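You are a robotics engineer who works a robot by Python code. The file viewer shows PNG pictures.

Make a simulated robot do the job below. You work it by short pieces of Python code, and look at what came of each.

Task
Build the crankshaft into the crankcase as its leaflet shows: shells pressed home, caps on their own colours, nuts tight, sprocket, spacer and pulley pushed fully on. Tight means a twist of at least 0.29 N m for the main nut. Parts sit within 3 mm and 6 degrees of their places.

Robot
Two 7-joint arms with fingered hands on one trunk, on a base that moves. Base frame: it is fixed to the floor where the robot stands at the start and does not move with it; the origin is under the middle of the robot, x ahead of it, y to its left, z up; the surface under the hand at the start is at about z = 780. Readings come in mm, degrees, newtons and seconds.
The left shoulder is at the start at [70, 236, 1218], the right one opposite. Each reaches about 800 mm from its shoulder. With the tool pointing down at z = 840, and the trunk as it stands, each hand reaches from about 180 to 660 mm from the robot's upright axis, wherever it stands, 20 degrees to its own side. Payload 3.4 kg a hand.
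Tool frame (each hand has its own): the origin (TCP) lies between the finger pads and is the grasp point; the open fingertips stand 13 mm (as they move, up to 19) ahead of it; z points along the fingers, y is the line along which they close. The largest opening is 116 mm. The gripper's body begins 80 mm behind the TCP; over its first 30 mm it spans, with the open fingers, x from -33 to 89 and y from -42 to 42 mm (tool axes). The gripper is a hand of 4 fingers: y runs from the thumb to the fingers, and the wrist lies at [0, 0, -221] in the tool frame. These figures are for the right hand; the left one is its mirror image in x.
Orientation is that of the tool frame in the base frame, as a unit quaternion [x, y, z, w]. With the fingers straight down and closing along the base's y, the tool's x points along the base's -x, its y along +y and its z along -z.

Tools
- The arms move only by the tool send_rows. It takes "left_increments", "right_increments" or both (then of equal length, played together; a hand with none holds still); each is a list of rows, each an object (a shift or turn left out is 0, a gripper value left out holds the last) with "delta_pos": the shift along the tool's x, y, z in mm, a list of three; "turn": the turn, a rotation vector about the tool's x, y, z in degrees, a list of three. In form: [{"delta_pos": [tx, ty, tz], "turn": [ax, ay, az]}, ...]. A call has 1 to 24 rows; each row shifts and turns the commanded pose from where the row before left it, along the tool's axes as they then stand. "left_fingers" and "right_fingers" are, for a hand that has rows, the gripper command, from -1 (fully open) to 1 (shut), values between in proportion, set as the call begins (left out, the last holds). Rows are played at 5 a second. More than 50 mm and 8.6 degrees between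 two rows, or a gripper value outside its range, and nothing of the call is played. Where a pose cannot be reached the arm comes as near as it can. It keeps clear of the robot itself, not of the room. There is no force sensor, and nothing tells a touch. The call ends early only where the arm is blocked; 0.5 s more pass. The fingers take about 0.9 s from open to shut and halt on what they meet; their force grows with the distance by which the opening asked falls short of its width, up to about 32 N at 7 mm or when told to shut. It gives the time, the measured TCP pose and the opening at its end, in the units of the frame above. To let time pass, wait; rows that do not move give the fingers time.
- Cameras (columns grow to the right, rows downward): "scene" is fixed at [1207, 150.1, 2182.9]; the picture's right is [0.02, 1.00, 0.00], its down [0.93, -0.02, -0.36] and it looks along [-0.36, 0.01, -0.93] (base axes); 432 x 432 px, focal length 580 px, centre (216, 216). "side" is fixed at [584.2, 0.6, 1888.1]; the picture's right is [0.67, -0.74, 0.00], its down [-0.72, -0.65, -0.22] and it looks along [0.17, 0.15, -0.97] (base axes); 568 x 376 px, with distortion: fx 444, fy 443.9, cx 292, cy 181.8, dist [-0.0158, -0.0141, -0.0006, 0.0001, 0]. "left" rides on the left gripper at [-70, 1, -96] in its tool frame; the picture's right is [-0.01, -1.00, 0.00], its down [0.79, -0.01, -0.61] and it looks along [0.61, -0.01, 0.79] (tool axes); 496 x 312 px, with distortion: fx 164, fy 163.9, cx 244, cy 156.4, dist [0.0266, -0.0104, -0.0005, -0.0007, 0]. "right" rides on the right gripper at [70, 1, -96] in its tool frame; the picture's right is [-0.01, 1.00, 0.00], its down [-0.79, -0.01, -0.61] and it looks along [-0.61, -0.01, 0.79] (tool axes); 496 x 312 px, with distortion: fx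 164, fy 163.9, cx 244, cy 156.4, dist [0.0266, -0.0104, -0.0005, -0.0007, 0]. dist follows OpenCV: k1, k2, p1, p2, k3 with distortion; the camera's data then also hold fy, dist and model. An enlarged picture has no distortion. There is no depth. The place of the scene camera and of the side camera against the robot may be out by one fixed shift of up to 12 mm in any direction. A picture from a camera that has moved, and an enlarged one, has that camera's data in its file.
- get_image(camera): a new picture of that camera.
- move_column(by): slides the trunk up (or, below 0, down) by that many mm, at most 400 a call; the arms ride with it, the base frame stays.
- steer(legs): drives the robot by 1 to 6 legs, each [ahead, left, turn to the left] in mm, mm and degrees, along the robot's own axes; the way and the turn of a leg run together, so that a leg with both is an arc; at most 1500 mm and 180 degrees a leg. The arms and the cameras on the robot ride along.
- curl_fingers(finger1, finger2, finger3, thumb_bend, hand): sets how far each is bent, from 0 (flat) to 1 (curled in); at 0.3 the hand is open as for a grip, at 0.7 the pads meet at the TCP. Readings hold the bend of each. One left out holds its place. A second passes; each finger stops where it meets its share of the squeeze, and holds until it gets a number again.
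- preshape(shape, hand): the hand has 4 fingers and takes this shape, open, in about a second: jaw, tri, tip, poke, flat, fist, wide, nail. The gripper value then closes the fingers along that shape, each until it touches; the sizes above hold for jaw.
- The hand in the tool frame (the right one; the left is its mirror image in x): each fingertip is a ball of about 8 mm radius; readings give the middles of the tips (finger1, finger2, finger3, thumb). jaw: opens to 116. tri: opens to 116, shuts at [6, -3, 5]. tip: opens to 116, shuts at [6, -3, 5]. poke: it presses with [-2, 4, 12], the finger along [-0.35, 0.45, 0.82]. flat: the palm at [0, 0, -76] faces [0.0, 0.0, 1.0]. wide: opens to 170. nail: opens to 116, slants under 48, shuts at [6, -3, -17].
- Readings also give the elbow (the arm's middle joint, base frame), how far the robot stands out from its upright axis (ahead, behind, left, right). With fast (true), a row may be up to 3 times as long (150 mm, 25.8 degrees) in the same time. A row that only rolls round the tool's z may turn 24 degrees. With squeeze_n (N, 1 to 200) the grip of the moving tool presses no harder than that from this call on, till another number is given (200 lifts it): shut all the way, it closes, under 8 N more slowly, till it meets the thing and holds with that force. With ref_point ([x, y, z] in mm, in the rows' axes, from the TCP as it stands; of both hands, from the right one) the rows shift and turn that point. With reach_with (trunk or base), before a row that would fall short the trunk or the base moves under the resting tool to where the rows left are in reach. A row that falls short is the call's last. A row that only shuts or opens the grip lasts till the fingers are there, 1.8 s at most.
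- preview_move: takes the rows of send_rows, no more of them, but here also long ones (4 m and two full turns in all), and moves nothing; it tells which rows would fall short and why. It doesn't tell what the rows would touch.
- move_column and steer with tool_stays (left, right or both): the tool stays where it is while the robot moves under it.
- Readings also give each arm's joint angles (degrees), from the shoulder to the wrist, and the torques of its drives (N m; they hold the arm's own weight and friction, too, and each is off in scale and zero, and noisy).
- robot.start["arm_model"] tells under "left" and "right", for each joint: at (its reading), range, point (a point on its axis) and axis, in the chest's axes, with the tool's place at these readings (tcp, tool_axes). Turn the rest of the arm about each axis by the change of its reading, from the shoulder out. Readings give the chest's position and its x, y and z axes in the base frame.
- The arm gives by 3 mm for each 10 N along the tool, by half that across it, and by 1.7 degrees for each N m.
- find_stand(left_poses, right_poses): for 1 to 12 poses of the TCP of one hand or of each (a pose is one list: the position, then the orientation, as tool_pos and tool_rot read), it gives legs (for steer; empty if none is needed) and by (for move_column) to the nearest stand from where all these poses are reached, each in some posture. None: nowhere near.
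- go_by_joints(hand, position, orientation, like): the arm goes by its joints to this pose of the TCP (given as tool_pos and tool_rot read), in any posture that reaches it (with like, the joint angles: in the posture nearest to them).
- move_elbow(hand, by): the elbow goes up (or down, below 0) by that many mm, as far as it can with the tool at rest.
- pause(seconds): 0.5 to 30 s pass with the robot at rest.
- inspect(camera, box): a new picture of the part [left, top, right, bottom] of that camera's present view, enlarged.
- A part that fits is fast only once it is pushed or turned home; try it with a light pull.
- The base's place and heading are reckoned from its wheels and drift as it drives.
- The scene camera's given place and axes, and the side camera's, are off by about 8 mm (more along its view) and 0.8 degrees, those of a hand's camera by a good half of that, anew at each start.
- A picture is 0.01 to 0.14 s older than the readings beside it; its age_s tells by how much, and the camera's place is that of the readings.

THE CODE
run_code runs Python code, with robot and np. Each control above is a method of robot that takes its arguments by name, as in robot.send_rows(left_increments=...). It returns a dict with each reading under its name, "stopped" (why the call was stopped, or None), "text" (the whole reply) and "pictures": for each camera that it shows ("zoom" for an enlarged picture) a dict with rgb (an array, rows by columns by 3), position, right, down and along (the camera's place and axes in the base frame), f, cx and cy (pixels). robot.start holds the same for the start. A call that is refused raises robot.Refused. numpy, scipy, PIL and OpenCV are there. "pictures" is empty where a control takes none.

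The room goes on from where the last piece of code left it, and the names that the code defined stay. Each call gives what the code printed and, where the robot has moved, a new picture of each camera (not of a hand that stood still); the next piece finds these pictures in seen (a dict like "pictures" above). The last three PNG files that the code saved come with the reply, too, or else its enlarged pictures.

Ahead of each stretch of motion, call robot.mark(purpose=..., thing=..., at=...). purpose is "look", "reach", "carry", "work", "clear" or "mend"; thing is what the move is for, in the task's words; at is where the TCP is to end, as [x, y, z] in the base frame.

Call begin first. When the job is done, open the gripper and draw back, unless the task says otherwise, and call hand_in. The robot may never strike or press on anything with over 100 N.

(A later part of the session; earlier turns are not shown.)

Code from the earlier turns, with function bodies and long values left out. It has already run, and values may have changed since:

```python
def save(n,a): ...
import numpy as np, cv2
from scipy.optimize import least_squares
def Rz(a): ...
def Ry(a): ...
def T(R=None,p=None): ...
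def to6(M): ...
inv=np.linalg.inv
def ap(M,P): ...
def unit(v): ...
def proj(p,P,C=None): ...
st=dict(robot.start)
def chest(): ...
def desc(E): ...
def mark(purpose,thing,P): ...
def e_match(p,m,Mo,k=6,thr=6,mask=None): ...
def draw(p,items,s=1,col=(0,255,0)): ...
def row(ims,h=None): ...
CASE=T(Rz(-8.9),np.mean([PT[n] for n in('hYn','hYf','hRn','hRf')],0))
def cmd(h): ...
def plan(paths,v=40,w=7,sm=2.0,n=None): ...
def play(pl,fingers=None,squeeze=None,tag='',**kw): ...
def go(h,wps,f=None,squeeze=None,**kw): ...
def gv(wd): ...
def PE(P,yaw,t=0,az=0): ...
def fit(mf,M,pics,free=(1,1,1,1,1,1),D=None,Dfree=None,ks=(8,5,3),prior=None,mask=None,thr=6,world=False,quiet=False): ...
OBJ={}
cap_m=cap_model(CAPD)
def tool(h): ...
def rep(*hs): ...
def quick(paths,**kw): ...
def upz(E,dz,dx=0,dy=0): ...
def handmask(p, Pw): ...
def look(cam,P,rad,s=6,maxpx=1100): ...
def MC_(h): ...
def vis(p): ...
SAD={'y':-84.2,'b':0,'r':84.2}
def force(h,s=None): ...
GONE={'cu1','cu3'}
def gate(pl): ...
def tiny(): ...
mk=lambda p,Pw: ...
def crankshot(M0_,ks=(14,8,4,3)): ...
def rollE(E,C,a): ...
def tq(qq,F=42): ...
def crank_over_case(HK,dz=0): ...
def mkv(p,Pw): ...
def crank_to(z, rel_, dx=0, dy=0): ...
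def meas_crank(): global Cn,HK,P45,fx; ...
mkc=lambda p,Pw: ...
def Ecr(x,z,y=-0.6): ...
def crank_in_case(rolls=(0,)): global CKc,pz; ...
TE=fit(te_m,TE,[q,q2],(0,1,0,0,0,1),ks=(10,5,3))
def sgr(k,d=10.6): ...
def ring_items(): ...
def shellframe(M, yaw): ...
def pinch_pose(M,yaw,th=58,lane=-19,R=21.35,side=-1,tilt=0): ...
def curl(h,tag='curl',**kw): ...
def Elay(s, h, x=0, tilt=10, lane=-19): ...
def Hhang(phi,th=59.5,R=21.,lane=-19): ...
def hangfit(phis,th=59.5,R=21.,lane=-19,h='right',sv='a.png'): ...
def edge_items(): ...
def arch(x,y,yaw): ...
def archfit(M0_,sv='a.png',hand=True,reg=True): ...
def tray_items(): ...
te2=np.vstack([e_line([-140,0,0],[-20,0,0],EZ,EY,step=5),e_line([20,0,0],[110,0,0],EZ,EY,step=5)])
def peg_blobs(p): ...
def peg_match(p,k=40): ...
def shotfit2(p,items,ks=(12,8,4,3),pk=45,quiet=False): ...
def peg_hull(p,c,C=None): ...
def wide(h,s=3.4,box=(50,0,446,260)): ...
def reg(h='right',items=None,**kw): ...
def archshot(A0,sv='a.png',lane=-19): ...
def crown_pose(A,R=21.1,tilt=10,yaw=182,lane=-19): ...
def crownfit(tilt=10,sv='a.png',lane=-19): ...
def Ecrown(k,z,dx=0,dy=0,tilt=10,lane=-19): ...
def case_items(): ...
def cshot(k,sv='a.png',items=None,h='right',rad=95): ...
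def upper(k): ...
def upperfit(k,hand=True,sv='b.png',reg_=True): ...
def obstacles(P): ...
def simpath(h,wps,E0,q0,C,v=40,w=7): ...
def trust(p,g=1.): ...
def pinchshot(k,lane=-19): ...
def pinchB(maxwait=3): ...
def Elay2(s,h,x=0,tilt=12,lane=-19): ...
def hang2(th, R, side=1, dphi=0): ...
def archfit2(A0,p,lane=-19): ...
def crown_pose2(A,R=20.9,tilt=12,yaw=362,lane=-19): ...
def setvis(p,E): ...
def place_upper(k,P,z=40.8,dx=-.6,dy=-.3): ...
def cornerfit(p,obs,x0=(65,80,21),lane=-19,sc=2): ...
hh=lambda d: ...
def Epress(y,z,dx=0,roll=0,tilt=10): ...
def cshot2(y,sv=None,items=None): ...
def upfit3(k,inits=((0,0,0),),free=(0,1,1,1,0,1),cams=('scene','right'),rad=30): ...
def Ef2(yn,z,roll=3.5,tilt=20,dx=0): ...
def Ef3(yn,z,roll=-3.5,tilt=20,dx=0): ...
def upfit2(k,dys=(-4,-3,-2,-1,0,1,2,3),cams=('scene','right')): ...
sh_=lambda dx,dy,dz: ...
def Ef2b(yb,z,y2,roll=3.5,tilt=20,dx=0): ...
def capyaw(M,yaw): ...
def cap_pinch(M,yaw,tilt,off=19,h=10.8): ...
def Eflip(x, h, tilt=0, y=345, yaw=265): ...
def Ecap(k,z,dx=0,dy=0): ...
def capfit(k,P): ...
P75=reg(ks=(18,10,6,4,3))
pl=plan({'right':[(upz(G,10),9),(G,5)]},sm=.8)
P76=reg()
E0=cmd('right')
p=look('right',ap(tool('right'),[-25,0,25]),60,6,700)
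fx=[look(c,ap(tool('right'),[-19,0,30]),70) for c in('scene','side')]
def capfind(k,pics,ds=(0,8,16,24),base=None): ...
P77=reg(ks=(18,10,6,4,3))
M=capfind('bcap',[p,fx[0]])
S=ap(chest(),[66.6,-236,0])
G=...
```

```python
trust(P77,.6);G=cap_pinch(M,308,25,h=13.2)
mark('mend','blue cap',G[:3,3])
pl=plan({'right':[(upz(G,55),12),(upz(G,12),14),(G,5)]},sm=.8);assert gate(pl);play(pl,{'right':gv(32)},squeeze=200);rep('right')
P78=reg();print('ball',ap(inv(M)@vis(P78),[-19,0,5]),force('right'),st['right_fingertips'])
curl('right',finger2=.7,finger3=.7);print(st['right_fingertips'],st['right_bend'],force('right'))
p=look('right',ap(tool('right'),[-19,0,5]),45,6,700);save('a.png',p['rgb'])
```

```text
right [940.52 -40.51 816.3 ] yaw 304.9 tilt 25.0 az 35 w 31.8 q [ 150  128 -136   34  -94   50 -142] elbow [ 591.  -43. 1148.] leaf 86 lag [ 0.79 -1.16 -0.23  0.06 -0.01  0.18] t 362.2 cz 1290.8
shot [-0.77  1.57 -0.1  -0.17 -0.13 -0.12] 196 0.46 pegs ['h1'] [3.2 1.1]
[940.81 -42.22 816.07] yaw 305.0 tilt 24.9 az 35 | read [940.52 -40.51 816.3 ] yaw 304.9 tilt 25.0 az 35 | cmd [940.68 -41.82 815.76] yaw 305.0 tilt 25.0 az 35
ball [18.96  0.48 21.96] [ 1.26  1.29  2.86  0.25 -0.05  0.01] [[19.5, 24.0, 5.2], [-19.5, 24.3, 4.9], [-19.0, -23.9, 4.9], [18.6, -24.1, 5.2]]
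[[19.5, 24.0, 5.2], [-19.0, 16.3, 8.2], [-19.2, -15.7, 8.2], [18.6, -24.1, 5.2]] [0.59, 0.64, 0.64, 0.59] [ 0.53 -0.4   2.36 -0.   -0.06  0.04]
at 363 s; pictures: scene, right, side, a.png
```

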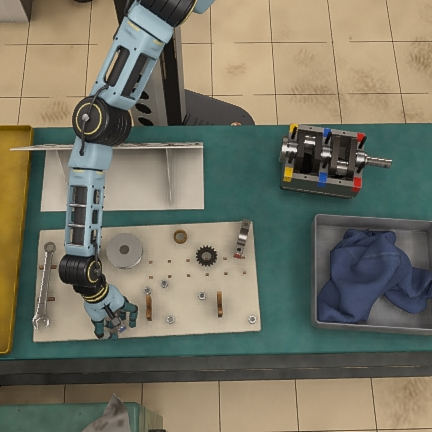

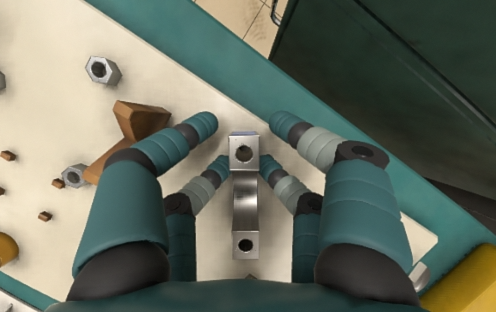

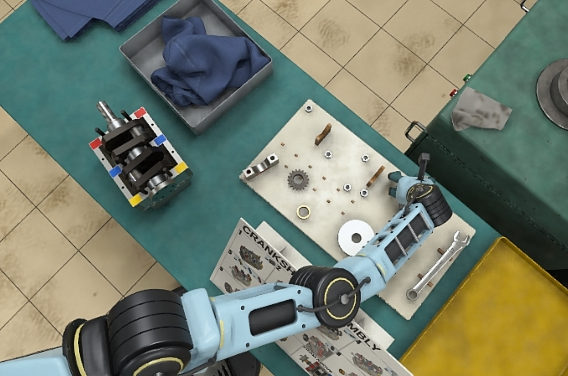

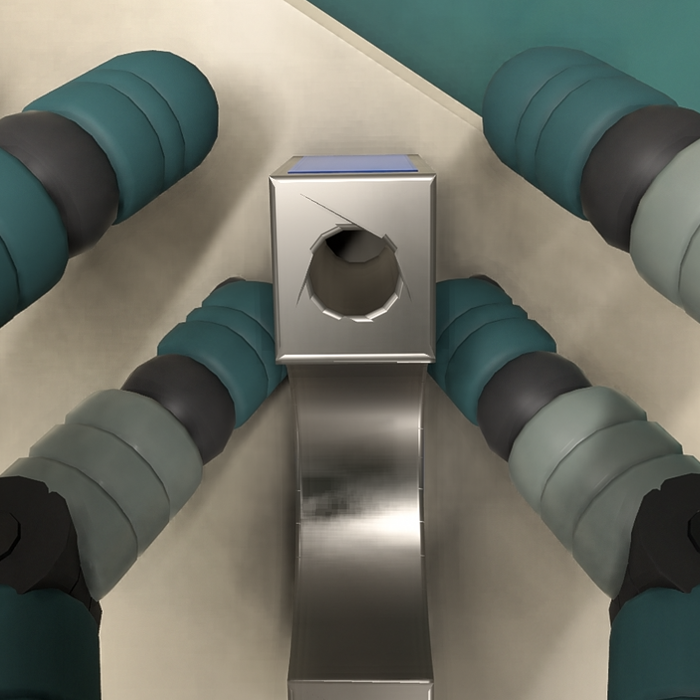

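```python
import inspect as _i
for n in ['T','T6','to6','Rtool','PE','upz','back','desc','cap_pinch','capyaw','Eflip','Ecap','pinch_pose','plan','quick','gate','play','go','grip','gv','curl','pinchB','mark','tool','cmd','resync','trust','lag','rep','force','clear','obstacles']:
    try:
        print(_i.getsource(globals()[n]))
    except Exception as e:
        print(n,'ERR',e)
tiny()
```

```text
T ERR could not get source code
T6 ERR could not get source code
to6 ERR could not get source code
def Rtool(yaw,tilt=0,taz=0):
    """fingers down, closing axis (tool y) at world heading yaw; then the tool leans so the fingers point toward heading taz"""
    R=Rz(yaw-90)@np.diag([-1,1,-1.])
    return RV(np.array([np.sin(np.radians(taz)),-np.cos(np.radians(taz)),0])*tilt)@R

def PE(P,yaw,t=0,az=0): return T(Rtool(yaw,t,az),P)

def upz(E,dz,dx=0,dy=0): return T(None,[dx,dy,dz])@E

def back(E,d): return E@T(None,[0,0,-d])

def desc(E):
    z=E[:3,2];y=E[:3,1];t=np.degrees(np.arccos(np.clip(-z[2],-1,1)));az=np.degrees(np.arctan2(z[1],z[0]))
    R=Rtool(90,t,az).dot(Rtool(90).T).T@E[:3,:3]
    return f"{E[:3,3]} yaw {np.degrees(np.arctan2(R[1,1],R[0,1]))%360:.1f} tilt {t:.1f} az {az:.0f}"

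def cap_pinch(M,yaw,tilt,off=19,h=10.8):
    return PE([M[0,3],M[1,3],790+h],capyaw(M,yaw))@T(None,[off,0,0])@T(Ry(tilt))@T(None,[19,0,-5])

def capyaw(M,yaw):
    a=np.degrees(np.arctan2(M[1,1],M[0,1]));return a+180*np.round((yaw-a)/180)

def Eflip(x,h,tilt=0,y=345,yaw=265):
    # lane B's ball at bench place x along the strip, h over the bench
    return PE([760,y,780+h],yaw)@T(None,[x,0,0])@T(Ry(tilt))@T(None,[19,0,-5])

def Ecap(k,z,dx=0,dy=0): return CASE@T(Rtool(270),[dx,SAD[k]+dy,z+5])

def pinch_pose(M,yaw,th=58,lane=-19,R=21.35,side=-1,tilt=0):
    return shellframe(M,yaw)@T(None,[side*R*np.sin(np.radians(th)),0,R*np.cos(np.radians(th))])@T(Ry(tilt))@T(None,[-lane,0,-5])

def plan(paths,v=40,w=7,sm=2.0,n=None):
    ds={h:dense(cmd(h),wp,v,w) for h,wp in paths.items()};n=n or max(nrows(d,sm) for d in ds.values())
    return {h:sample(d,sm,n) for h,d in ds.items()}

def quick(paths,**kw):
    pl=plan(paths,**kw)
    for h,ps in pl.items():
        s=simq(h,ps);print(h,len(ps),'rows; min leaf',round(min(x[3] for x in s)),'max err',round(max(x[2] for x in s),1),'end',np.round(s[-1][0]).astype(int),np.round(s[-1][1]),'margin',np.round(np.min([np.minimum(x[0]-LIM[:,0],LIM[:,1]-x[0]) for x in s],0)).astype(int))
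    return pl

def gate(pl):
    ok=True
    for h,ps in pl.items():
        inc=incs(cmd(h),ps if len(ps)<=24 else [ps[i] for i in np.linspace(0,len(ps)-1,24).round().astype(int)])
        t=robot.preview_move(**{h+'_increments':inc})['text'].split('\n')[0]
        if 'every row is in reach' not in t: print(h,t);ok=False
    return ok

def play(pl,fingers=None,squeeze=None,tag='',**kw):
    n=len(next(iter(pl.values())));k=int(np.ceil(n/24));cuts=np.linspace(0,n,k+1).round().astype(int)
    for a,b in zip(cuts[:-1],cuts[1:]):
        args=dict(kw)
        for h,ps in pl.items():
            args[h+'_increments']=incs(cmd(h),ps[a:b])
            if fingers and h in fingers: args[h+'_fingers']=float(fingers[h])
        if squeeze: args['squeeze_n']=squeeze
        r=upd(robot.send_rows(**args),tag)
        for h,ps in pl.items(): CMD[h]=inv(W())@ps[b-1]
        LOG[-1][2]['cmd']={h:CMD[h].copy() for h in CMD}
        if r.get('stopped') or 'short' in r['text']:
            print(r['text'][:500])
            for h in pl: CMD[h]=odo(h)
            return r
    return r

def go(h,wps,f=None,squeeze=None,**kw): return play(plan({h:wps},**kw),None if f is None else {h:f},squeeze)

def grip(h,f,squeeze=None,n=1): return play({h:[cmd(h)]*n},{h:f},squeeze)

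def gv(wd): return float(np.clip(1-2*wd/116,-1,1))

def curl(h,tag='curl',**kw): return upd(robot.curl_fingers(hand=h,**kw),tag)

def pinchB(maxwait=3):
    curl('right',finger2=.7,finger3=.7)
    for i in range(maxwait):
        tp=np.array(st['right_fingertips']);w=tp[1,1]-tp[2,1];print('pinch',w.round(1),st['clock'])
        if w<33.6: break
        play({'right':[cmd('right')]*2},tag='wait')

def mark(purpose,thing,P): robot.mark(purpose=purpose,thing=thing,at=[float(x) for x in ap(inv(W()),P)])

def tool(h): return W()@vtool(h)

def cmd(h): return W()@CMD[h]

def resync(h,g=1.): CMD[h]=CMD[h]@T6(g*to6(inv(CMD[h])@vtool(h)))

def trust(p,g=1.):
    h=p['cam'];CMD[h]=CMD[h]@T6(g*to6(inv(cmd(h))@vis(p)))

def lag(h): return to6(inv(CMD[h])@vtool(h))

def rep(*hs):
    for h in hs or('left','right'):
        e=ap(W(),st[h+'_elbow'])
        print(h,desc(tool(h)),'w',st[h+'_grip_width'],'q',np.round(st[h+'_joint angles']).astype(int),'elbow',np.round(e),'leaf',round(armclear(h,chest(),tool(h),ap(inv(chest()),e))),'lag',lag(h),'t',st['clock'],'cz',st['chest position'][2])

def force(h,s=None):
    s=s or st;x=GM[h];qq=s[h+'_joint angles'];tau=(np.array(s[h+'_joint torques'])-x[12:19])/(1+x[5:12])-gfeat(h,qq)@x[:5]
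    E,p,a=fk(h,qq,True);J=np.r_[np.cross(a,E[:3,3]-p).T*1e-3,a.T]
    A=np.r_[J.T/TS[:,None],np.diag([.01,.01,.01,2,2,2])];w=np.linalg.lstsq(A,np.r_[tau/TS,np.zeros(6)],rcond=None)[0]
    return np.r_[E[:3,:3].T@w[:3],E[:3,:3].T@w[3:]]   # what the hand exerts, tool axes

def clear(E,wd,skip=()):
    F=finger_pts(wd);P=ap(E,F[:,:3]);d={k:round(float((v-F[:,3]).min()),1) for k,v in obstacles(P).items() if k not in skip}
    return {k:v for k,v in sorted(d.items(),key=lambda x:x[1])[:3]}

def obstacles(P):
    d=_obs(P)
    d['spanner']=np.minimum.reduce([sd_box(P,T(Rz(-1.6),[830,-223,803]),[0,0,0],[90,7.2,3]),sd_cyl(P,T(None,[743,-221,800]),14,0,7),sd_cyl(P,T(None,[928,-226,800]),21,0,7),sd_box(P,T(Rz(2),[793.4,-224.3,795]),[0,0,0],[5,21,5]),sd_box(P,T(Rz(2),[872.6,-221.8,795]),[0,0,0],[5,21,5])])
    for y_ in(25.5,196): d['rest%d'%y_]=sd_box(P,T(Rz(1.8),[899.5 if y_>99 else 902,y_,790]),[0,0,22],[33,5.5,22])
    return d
at 363 s; pictures: z.png
```

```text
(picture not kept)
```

```python
print(st['text'] if 'text' in st else st.keys())
tiny()
```

```text
clock: 363.1
left_tool_pos: [31.0, 575.2, 1169.2]
left_tool_rot: [-0.567, 0.824, 0.0, 0.0]
left_grip_width: 115.9
left_shape: jaw
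left_bend: [0.3, 0.3, 0.3, 0.3]
left_fingertips: [[-18.8, 66.0, 5.3], [19.2, 65.8, 5.2], [18.7, -65.3, 4.8], [-19.5, -66.0, 4.9]]
left_joint angles: [66.3, 67.4, -44.0, 122.3, 95.4, -114.9, 142.6]
left_joint torques: [7.68, 3.55, 4.11, -0.35, 0.0, 0.07, -0.02]
left_elbow: [-225.6, 469.0, 1261.5]
right_tool_pos: [939.3, -30.7, 819.2]
right_tool_rot: [0.93, 0.298, 0.205, -0.066]
right_grip_width: 33.1
right_shape: fingers
right_bend: [0.59, 0.64, 0.64, 0.59]
right_fingertips: [[19.5, 24.0, 5.2], [-19.0, 16.3, 8.2], [-19.2, -15.7, 8.2], [18.6, -24.1, 5.2]]
right_joint angles: [150.3, 128.5, -136.4, 34.6, -94.4, 50.1, -141.6]
right_joint torques: [-0.61, -12.31, 2.9, 1.79, 0.3, -0.08, 0.12]
right_elbow: [593.3, -37.5, 1146.3]
trunk travel left (down, up): [-798.0, 142.0]
robot x, y, heading: [157.0, 117.3, 68.9]
stands out: [477.0, 263.0, 555.0, 842.0]
chest position: [157.2, 119.6, 1291.4]
chest axes: [[0.3583, 0.9336, -0.0007], [-0.9336, 0.3583, 0.0001], [0.0003, 0.0007, 1.0]]
at 363 s; pictures: z.png
```

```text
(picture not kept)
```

```python
rep('right')
p1=look('right',OBJ['bcap'][:3,3]+[0,0,-18],70);p2=look('scene',OBJ['bcap'][:3,3]+[0,0,-18],90);p3=look('side',OBJ['bcap'][:3,3]+[0,0,-18],90)
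save('a.png',row([p1['rgb'],p2['rgb'],p3['rgb']],600))
save('b.png',row([robot.get_image(camera='scene')['pictures']['scene']['rgb'],robot.get_image(camera='side')['pictures']['side']['rgb']],700))
```

```text
right [939.28 -40.34 818.55] yaw 305.0 tilt 24.9 az 35 w 33.1 q [ 150  128 -136   35  -94   50 -142] elbow [ 593.  -43. 1146.] leaf 85 lag [ 0.9  -2.01 -2.65  0.03 -0.07  0.01] t 363.1 cz 1291.4
at 363 s; pictures: a.png, b.png
```

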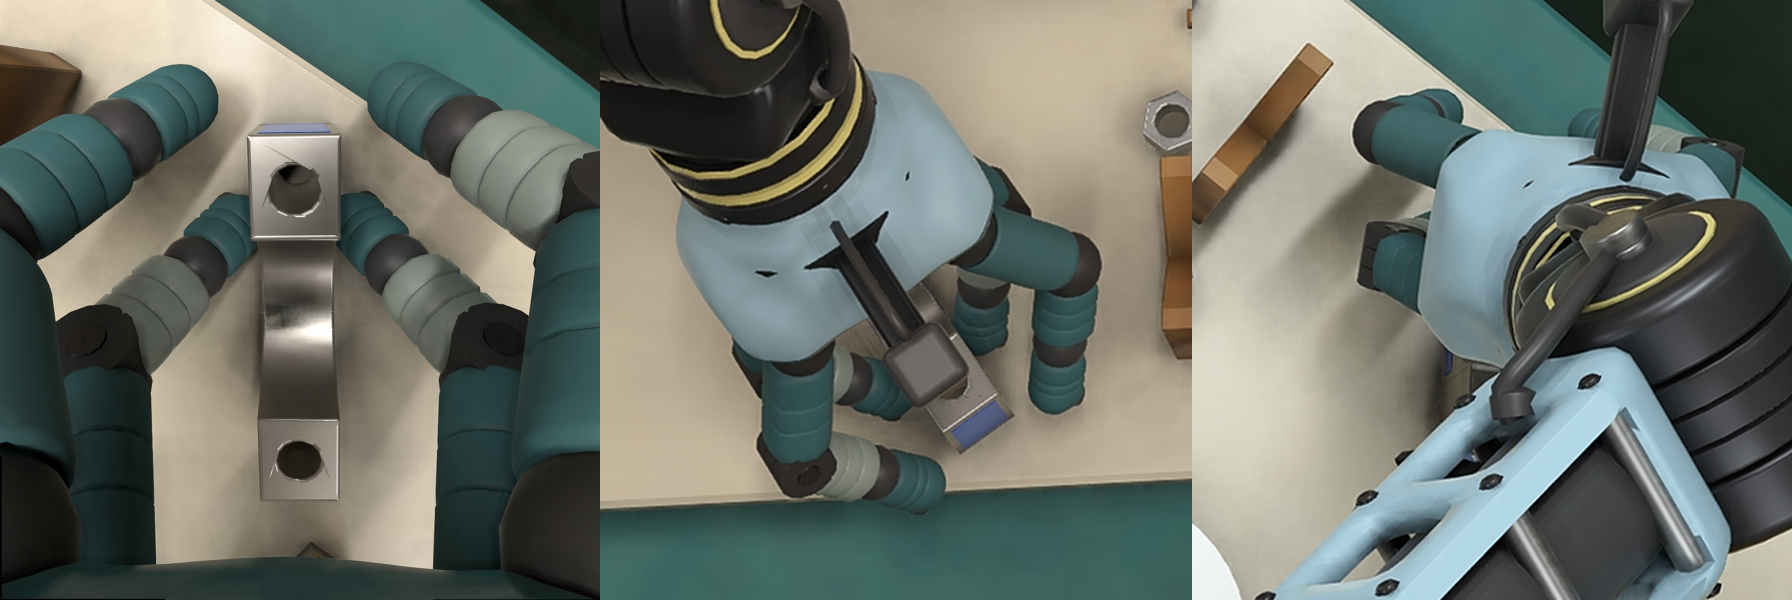

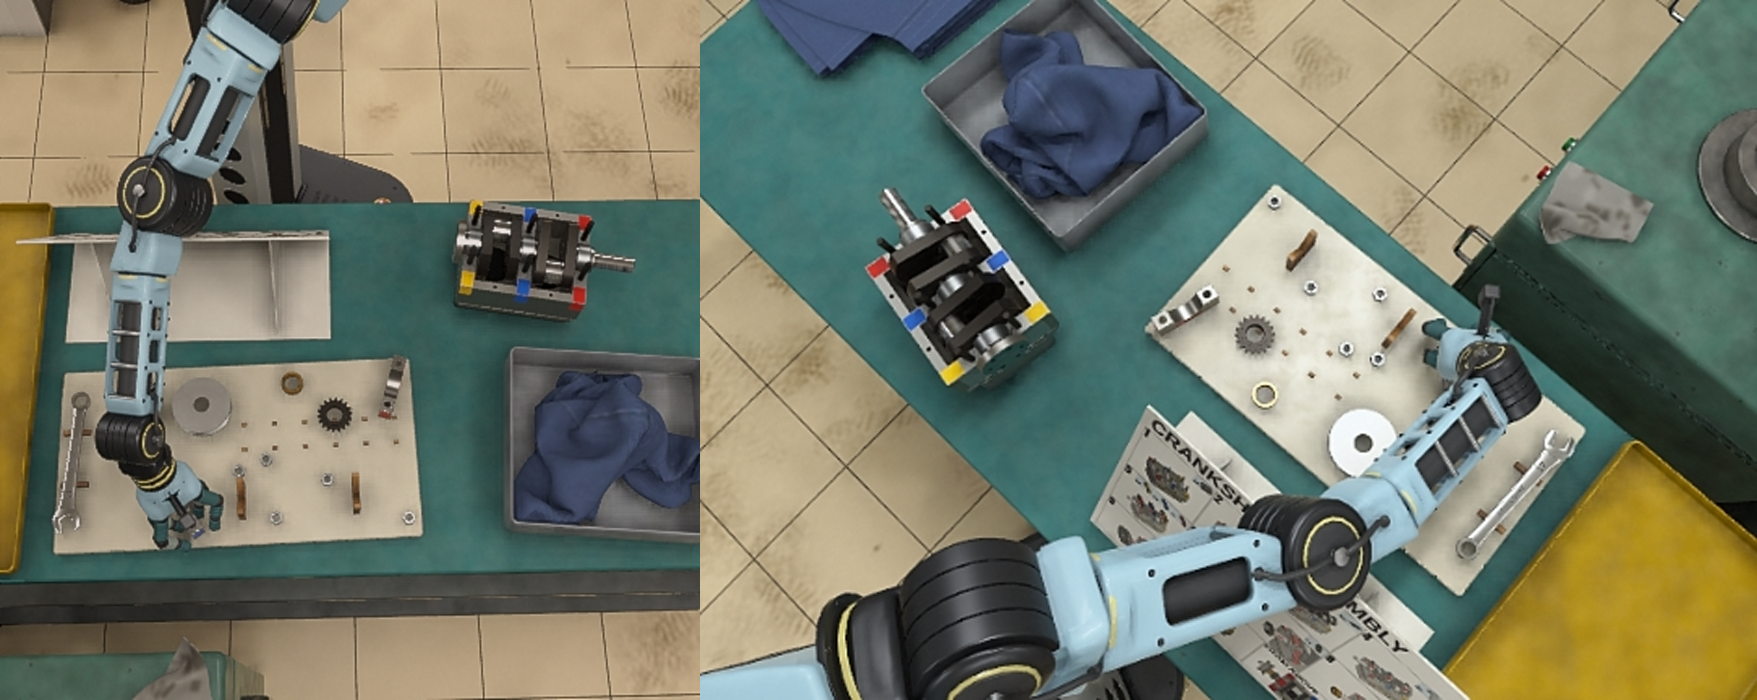

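```python
E0=cmd('right');print(desc(E0))
mark('carry','blue cap',[760,345,860])
r=go('right',[upz(E0,16)],v=8,sm=1);rep('right');print(st['right_fingertips'],force('right').round(1))
p1=look('right',OBJ['bcap'][:3,3]+[0,0,-12],70);p2=look('scene',OBJ['bcap'][:3,3]+[0,0,-18],90)
save('a.png',row([p1['rgb'],p2['rgb']],700))
```

```text
[940.68 -41.82 815.76] yaw 305.0 tilt 25.0 az 35
right [940.88 -40.43 830.88] yaw 305.0 tilt 25.0 az 35 w 33.1 q [ 145  129 -134   41  -94   51 -138] elbow [ 588.  -56. 1149.] leaf 88 lag [ 0.49 -1.02  1.21  0.14 -0.01  0.07] t 364.4 cz 1292.2
[[19.5, 24.0, 5.2], [-19.0, 16.3, 8.2], [-18.5, -15.6, 8.4], [18.6, -24.1, 5.2]] [ 0.8 -0.  -2.4  0.2  0.3 -0.1]
at 364 s; pictures: scene, right, side, a.png
```

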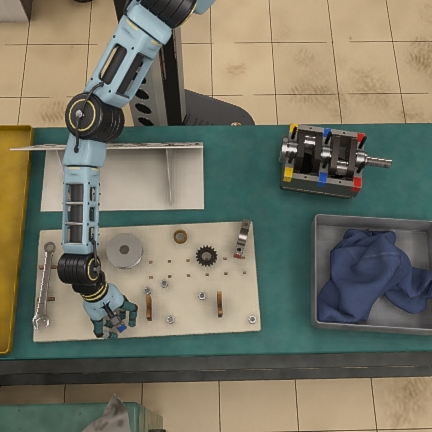

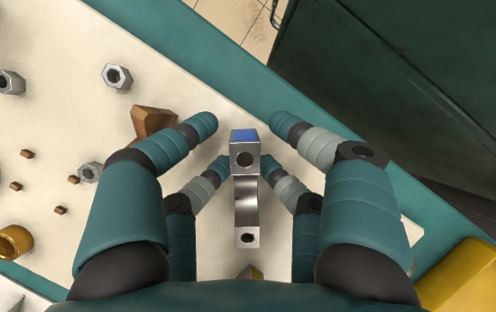

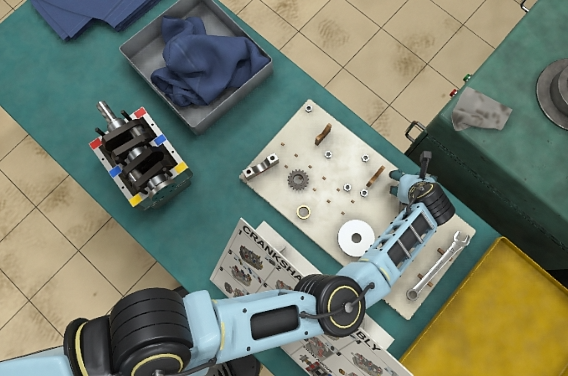

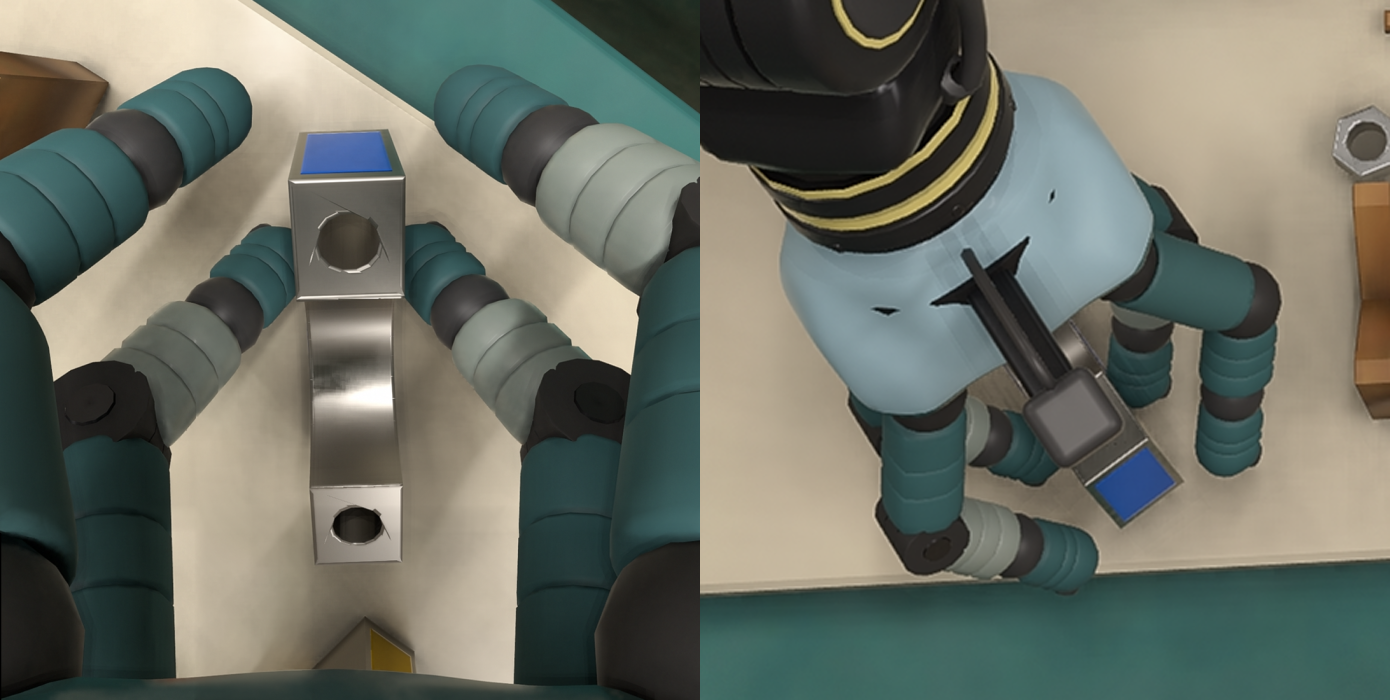

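```python
pl=quick({'right':[upz(E0,92)]},v=12,sm=1.5);assert gate(pl)
r=play(pl);rep('right');print(st['right_fingertips'],force('right').round(1))
ball=ap(tool('right'),[-19,0,8]);print(ball)
p1=look('right',ball+[0,0,-20],80);p2=look('scene',ball+[0,0,-20],90);p3=look('side',ball+[0,0,-20],90)
save('a.png',row([p1['rgb'],p2['rgb'],p3['rgb']],600))
```

```text
right 8 rows; min leaf 91 max err 0.0 end [ 127  131 -121   59  -95   56 -125] [ 569.  -99. 1183.] margin [26 16 13 40 69 59 36]
right [942.53 -38.98 907.52] yaw 305.0 tilt 25.0 az 35 w 33.1 q [ 128  130 -121   59  -96   57 -126] elbow [ 568.  -95. 1181.] leaf 122 lag [ 2.75 -1.26  1.54  0.11 -0.    0.11] t 366.8 cz 1292.7
[[19.5, 24.0, 5.2], [-19.0, 16.3, 8.2], [-18.5, -15.6, 8.4], [18.6, -24.1, 5.2]] [ 0.8 -0.2 -3.1  0.1  0.3 -0.1]
[931.17 -46.88 892.24]
at 367 s; pictures: scene, right, side, a.png
```

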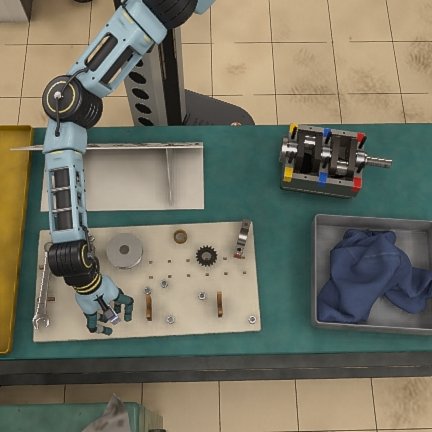

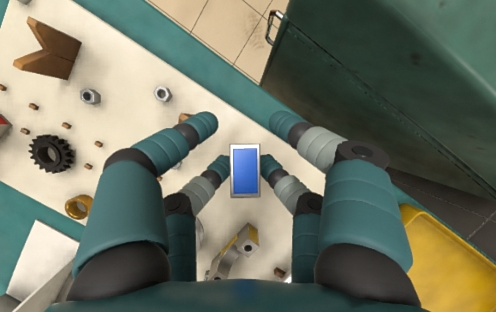

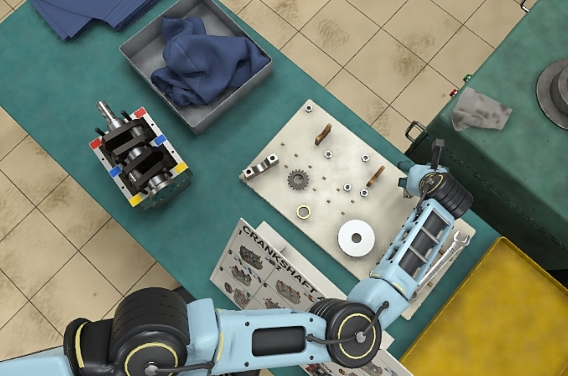

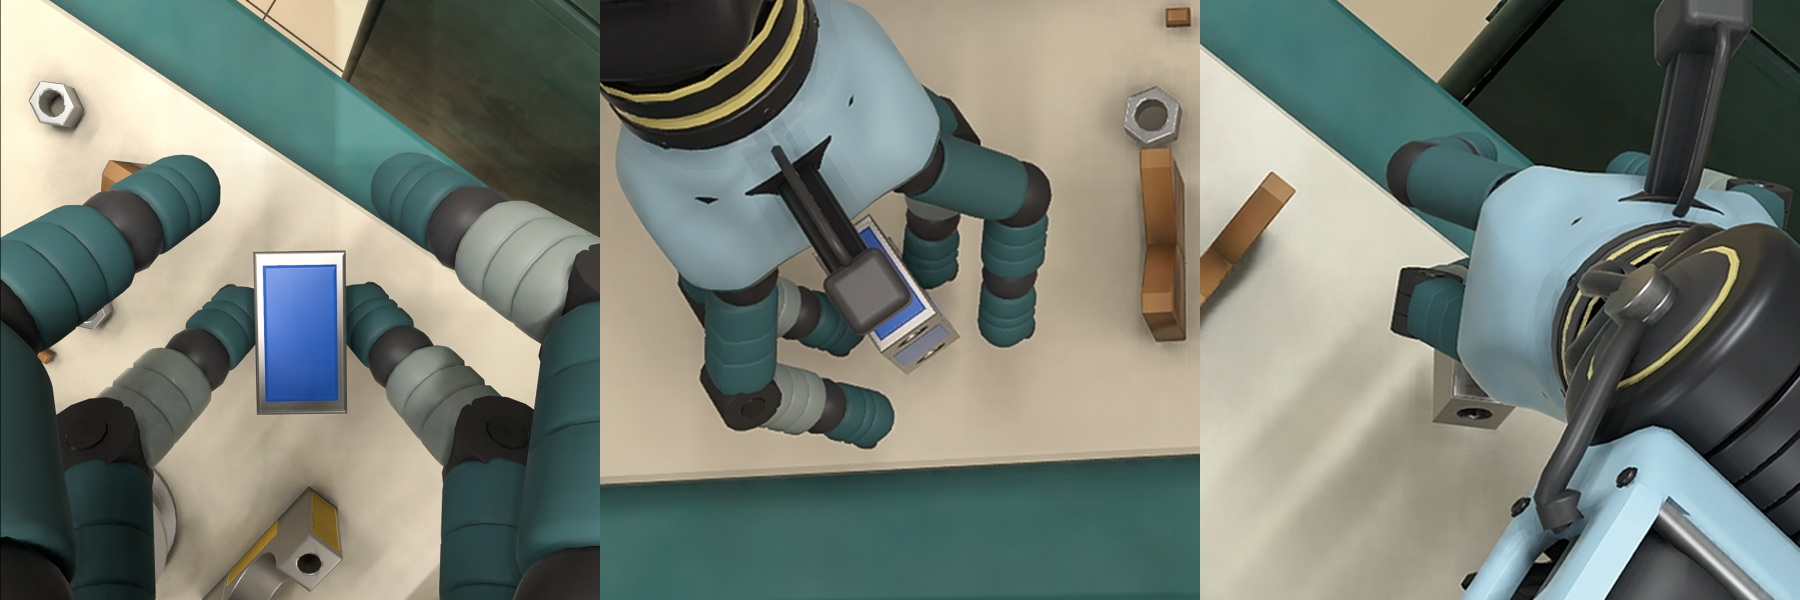

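```python
GONE.add('bcap')
print(cap_m[:,:3].min(0),cap_m[:,:3].max(0)); print(OBJ['bcap'].round(2))
def caphang(p,th0=82,bx=19,bz=25,lane=-19,tz=8.2,tilt=None,ks=(14,8,5,3),extra=()):
    # cap frame: origin at parting face, z to flat top. th = angle turned from upside-down about the pinch
    E=vis(p);z=E[:3,2];yv=E[:3,1];xh=unit(np.cross(yv,[0,0,-1.]));Rh=np.c_[xh,np.cross([0,0,-1.],xh),[0,0,-1.]]
    B=ap(E,[lane,0,tz]);best_=[]
    for th in np.atleast_1d(th0):
        M=T(Rh,B)@T(Ry(th))@T(None,[-bx,0,-bz])
        M=fit(cap_m,M,[p]+list(extra),(1,1,1,1,1,1),ks=ks,prior=[3,1,3,2,10,2],quiet=True,mask=handmask)
        n=sum(len(e_match(q,cap_m,M,1.5,6,handmask)[0]) for q in [p]+list(extra));Rr=Rh.T@M[:3,:3]
        best_.append((n,np.degrees(np.arctan2(Rr[0,2],Rr[2,2]))%360,ap(inv(M),B).round(1),M))
    for b in best_: print(b[:3])
    return max(best_,key=lambda b:b[0])[3]
Mh=caphang(p1,(75,82,90,100))
save('a.png',row([draw(p,[(cap_m,Mh)]) for p in(p1,p2,p3)],600))
def Eend(M,yaw,h=27,dx=0,dy=0):
    # lane B across the cap's ends; M cap frame upright (origin parting face), h ball height over the parting face
    a=np.degrees(np.arctan2(M[1,0],M[0,0]));a+=180*np.round((yaw-a)/180)
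    return PE(ap(M,[dx,dy,h]),a)@T(None,[19,0,-6])
q0=np.array(st['right_joint angles']);C=chest();Ec=cmd('right')
wp=[PE([900,60,965],290,12,20),Eflip(55,175,-2),Eflip(85,85,30)]
q1=simpath('right',wp,Ec,q0,C)
q2=simpath('right',[Eflip(20,25,0)],wp[-1],q1,C)
Mb=T(Rz(-5),[800,341,780])
for yw in(350,170):
    print(yw)
    q3=simpath('right',[upz(Eflip(20,25,0),30),upz(Eend(Mb,yw),25),Eend(Mb,yw)],Eflip(20,25,0),q2,C)
    for k in 'byr':
        Mk=CASE@T(None,[0,SAD[k],0])
        q4=simpath('right',[upz(Eend(Mb,yw),190),upz(Eend(Mk,yw),70),Eend(Mk,yw)],Eend(Mb,yw),q3,C)
```

```text
[-46.05  -9.9    0.  ] [46.05  9.9  36.  ]
[[  0.82   0.57  -0.01 912.76]
 [  0.57  -0.82  -0.   -61.4 ]
 [ -0.01  -0.    -1.   825.6 ]
 [  0.     0.     0.     1.  ]]
(17, np.float64(73.1584500569254), array([22.8,  0.2, 24.9]))
(29, np.float64(83.53756801342298), array([20.3,  0.6, 24.2]))
(48, np.float64(88.05631761011436), array([19.6, -0.4, 24.2]))
(17, np.float64(97.43865409153358), array([18.6, -0.3, 24.6]))
17 leaf 127 err 0.0 end [  98   61 -147   79 -115   47   23] [ 674.  146. 1288.] margin [44 16  0 58 49 41 52]
7 leaf 173 err 0.0 end [  77   57 -129   57  -64   45  -25] [ 665.  160. 1236.] margin [ 73  80   1  55  51  69 147]
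350
17 leaf 170 err 0.0 end [  73   55 -121   52  -67   49 -115] [ 659.  169. 1225.] margin [87 78 17 50 94 64 57]
16 leaf 176 err 0.0 end [  95   44 -121   94  -88   62  -54] [ 644.  227. 1295.] margin [64 67 23 45 76 41 58]
16 leaf 176 err 0.0 end [  97   58 -125  115  -99   63  -44] [ 669.  164. 1297.] margin [63 71 22 25 65 40 58]
17 leaf 176 err 0.0 end [  90   29 -117   66  -78   65  -67] [ 598.  287. 1277.] margin [65 52 23 52 81 41 58]
170
17 leaf 178 err 0.0 end [  83   59 -138   62  -61   42   65] [ 669.  151. 1252.] margin [ 81  81   7  57  96  67 107]
16 leaf 183 err 0.0 end [ 107   45 -137  104  -85   54  131] [ 645.  218. 1332.] margin [45 68  3 35 79 43 41]
16 leaf 183 err 0.0 end [ 111   59 -142  123 -100   56  141] [ 670.  153. 1328.] margin [42 64  3 17 64 40 31]
17 leaf 183 err 0.0 end [ 100   32 -132   80  -72   56  118] [ 610.  273. 1316.] margin [47 55  3 50 82 44 54]
at 367 s; pictures: a.png
```

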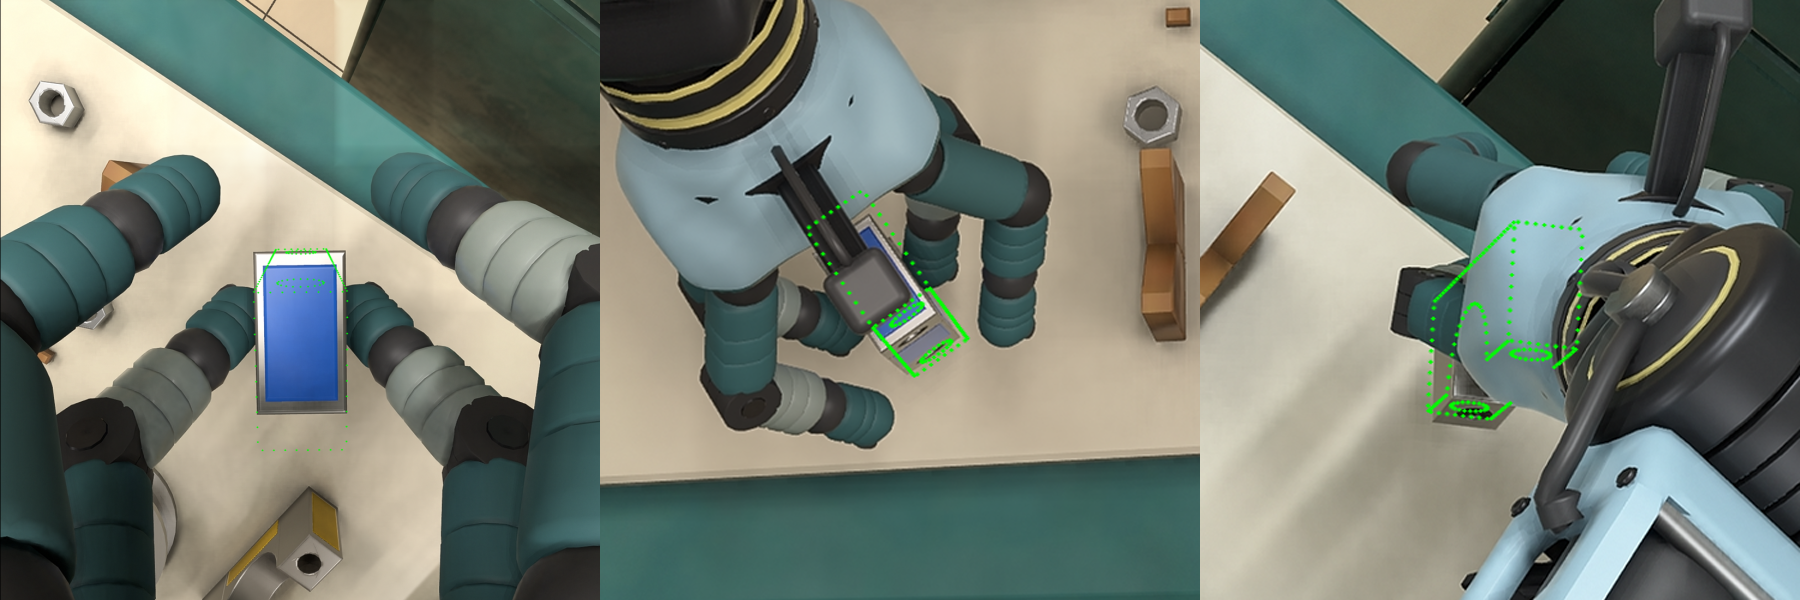

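```python
def hangframe(p,lane=-19,tz=8.2):
    E=vis(p);yv=E[:3,1];xh=unit(np.cross(yv,[0,0,-1.]));return T(np.c_[xh,np.cross([0,0,-1.],xh),[0,0,-1.]],ap(E,[lane,0,tz]))
s_=p1['rgb'].shape[0]/600
uv=np.array([(254,252),(345,252),(347,413),(257,414)])*s_
Pm=np.array([[46,-10,36],[46,10,36],[46,10,0],[46,-10,0]])
Hf=hangframe(p1)
for th in(65,75,85):
    f=lambda x:(proj(p1,ap(Hf@T(Ry(th))@T(None,[-x[0],-x[2],-x[1]]),Pm))-uv).ravel()
    s=least_squares(f,[19,25,0]);print(th,s.x,np.abs(s.fun).max())
    M=Hf@T(Ry(th))@T(None,[-s.x[0],-s.x[2],-s.x[1]]);save('t%d.png'%th,row([draw(p,[(cap_m,M)]) for p in(p1,p2,p3)],500))
```

```text
65 [24.11 24.5  -0.52] 5.437888373140083
75 [23.92 21.13 -0.51] 3.336016319971691
85 [21.84 17.37 -0.52] 3.235724723427211
at 367 s; pictures: t65.png, t75.png, t85.png
```

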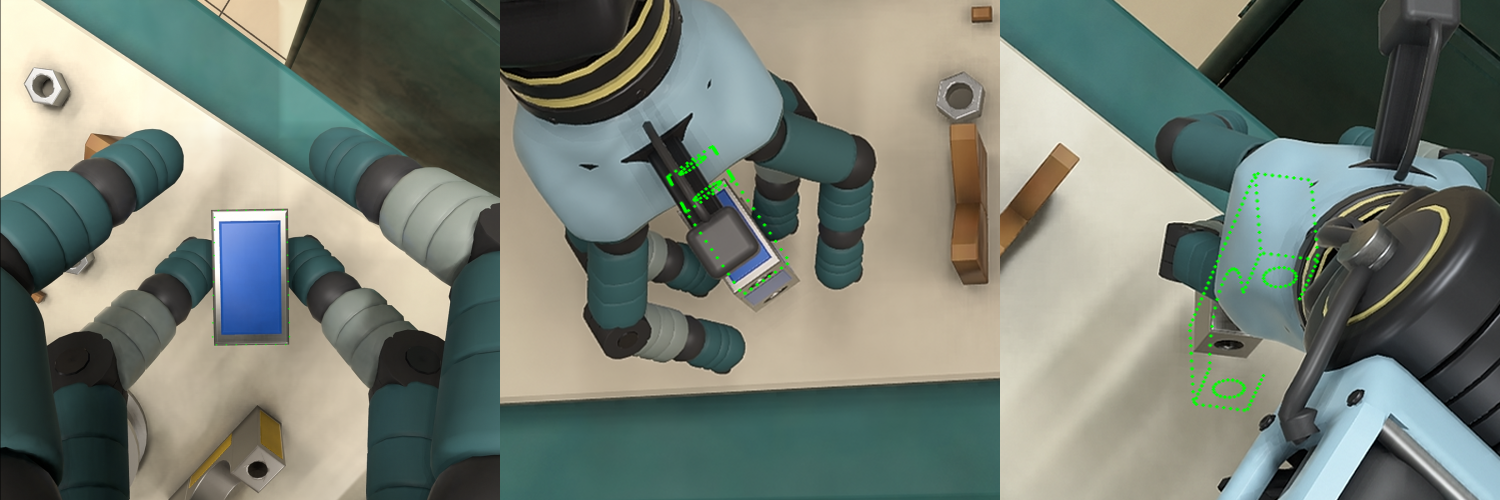

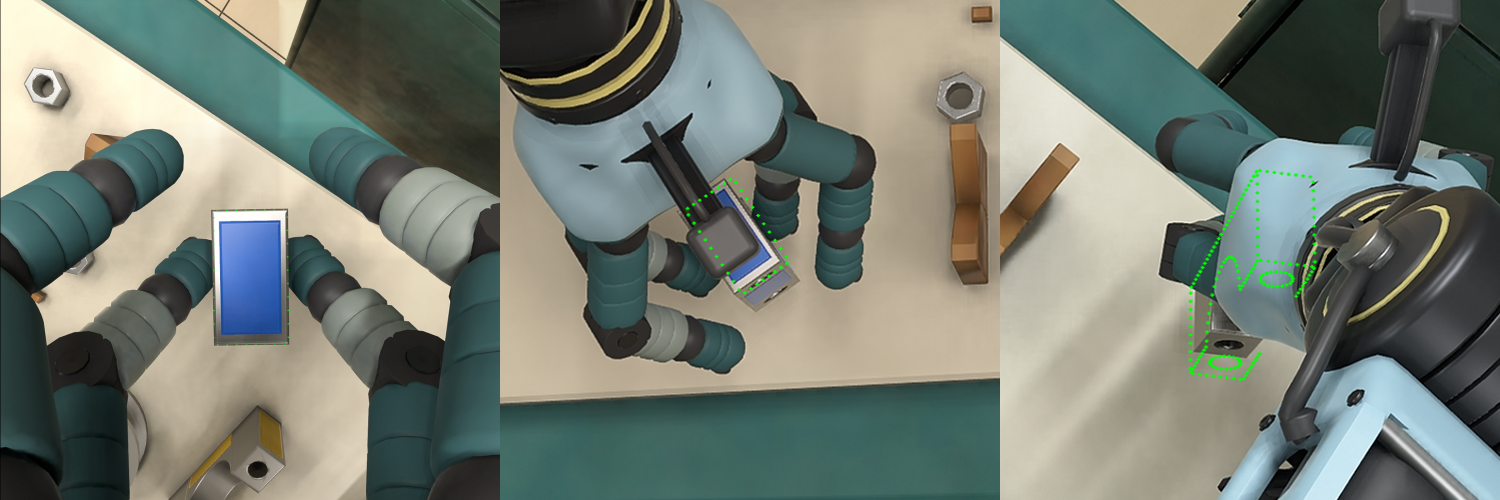

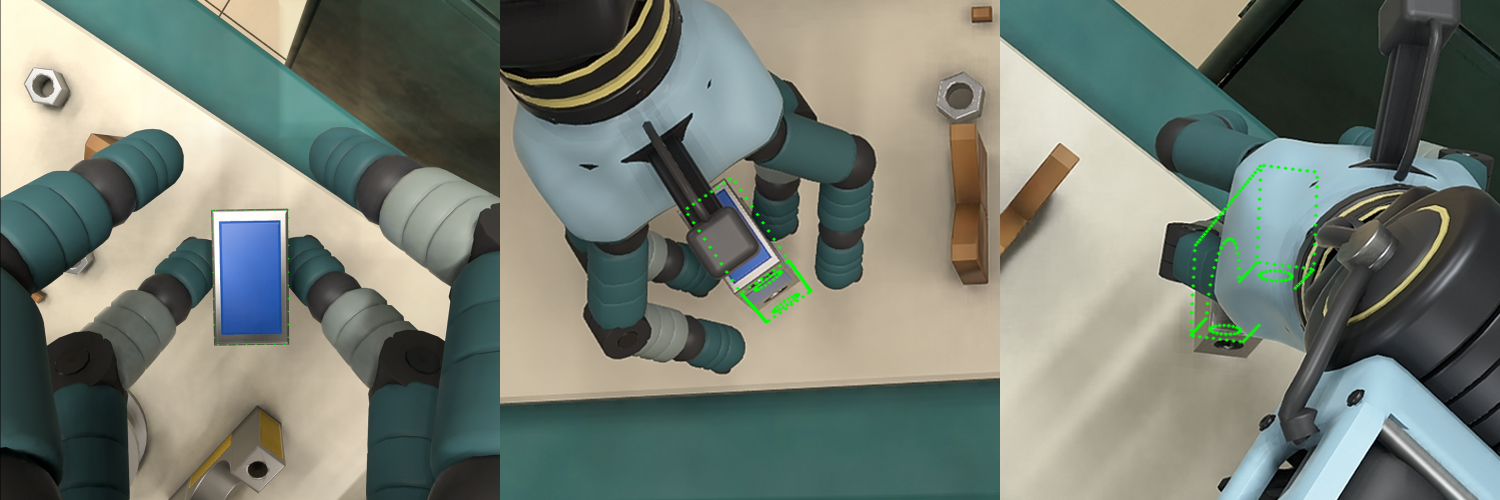

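```python
print(TE.round(2),te2[:,:3].min(0),te2[:,:3].max(0))
pb=look('scene',[[700,270,780],[960,270,780],[700,450,850],[960,450,850]],10);pc=look('side',[[700,270,780],[960,270,780],[700,450,850],[960,450,850]],10)
ims=[]
for p in(pb,pc):
    im=draw(p,[(te2,TE)])
    for x in range(700,960,20):
        u=proj(p,np.array([x,415,850.]));cv2.circle(im,tuple(int(v) for v in u),2,(255,0,0),-1)
    ims.append(im)
save('a.png',row(ims,800))
```

```text
[[  1.    -0.03   0.   834.98]
 [  0.03   1.     0.   288.77]
 [  0.     0.     1.   790.  ]
 [  0.     0.     0.     1.  ]] [-139.2    0.     0. ] [109.2   0.    0. ]
at 367 s; pictures: a.png
```

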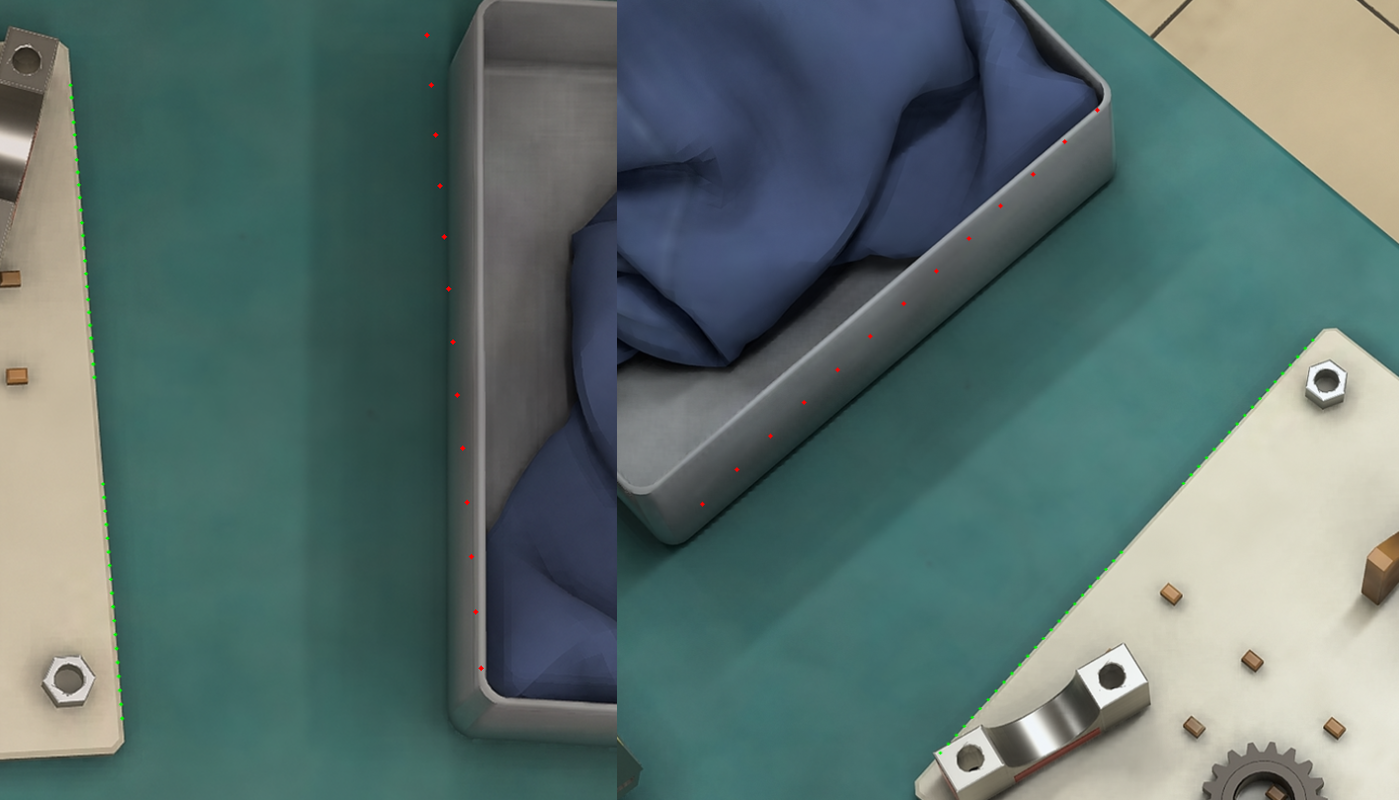

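```python
def Erim(u,H,x=-13,tilt=0,dyaw=0):
    # lane B's ball u mm outside the tray's +y rim, H over the bench
    a=np.degrees(np.arctan2(TE[1,0],TE[0,0]));P=ap(TE,[x,u,H-10]);return PE(P,a+dyaw)@T(Ry(tilt))@T(None,[19,0,-8.2])
print(desc(Erim(36,95)))
wp=[PE([915,20,955],305,16,30),PE([850,230,945],340,4,30),Erim(38,92)]
pl=quick({'right':wp},v=35,w=6,sm=2);assert gate(pl)
mark('carry','blue cap',Erim(28,19)[:3,3])
r=play(pl);rep('right');print(st['right_fingertips'])
P79=reg('right')
ball=ap(vis(P79),[-19,0,8.2]);print(ball,ap(inv(TE),ball))
p1=look('right',ball+[0,0,-25],70);p1['shot']=P79['shot'];p2=look('scene',ball+[0,0,-30],90);p3=look('side',ball+[0,0,-30],90)
save('a.png',row([p1['rgb'],p2['rgb'],p3['rgb']],600));save('b.png',draw(P79,tray_items()))
```

```text
[820.27 343.34 883.2 ] yaw 1.8 tilt 0.0 az 0
right 15 rows; min leaf 127 max err 0.0 end [  95   61 -141   63  -62   51 -123] [ 673.  148. 1282.] margin [44 16  1 58 60 45 49]
right [822.15 346.94 881.04] yaw 1.7 tilt 0.3 az 128 w 33.1 q [  88   66 -126   64  -72   56 -120] elbow [ 672.  131. 1266.] leaf 209 lag [ 1.54  1.99 -0.84  0.21  0.28  0.12] t 371.1 cz 1289.6
[[19.5, 24.0, 5.2], [-19.0, 16.3, 8.2], [-18.5, -15.6, 8.4], [18.6, -24.1, 5.2]]
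shot [-2.71  0.86  1.39 -0.12 -0.05  0.13] 233 0.56 pegs ['h0', 'g0', 'h1', 'g1', 'h2', 'g2', 'h3', 'g3'] [ 0.1 -1.5 -0.5 -0.8 -0.4 -1.6 -1.1 -1.2 -0.4 -2.6 -1.1 -1.2 -0.3 -2.3 21.1  4.7]
[823.08 344.27 879.64] yaw 1.5 tilt 0.2 az 112 | read [822.15 346.94 881.04] yaw 1.7 tilt 0.3 az 128 | cmd [820.21 345.34 880.2 ] yaw 1.8 tilt 0.0 az -45
[823.58 325.31 871.36] [-10.26  36.88  81.36]
at 371 s; pictures: scene, right, side, a.png, b.png
```

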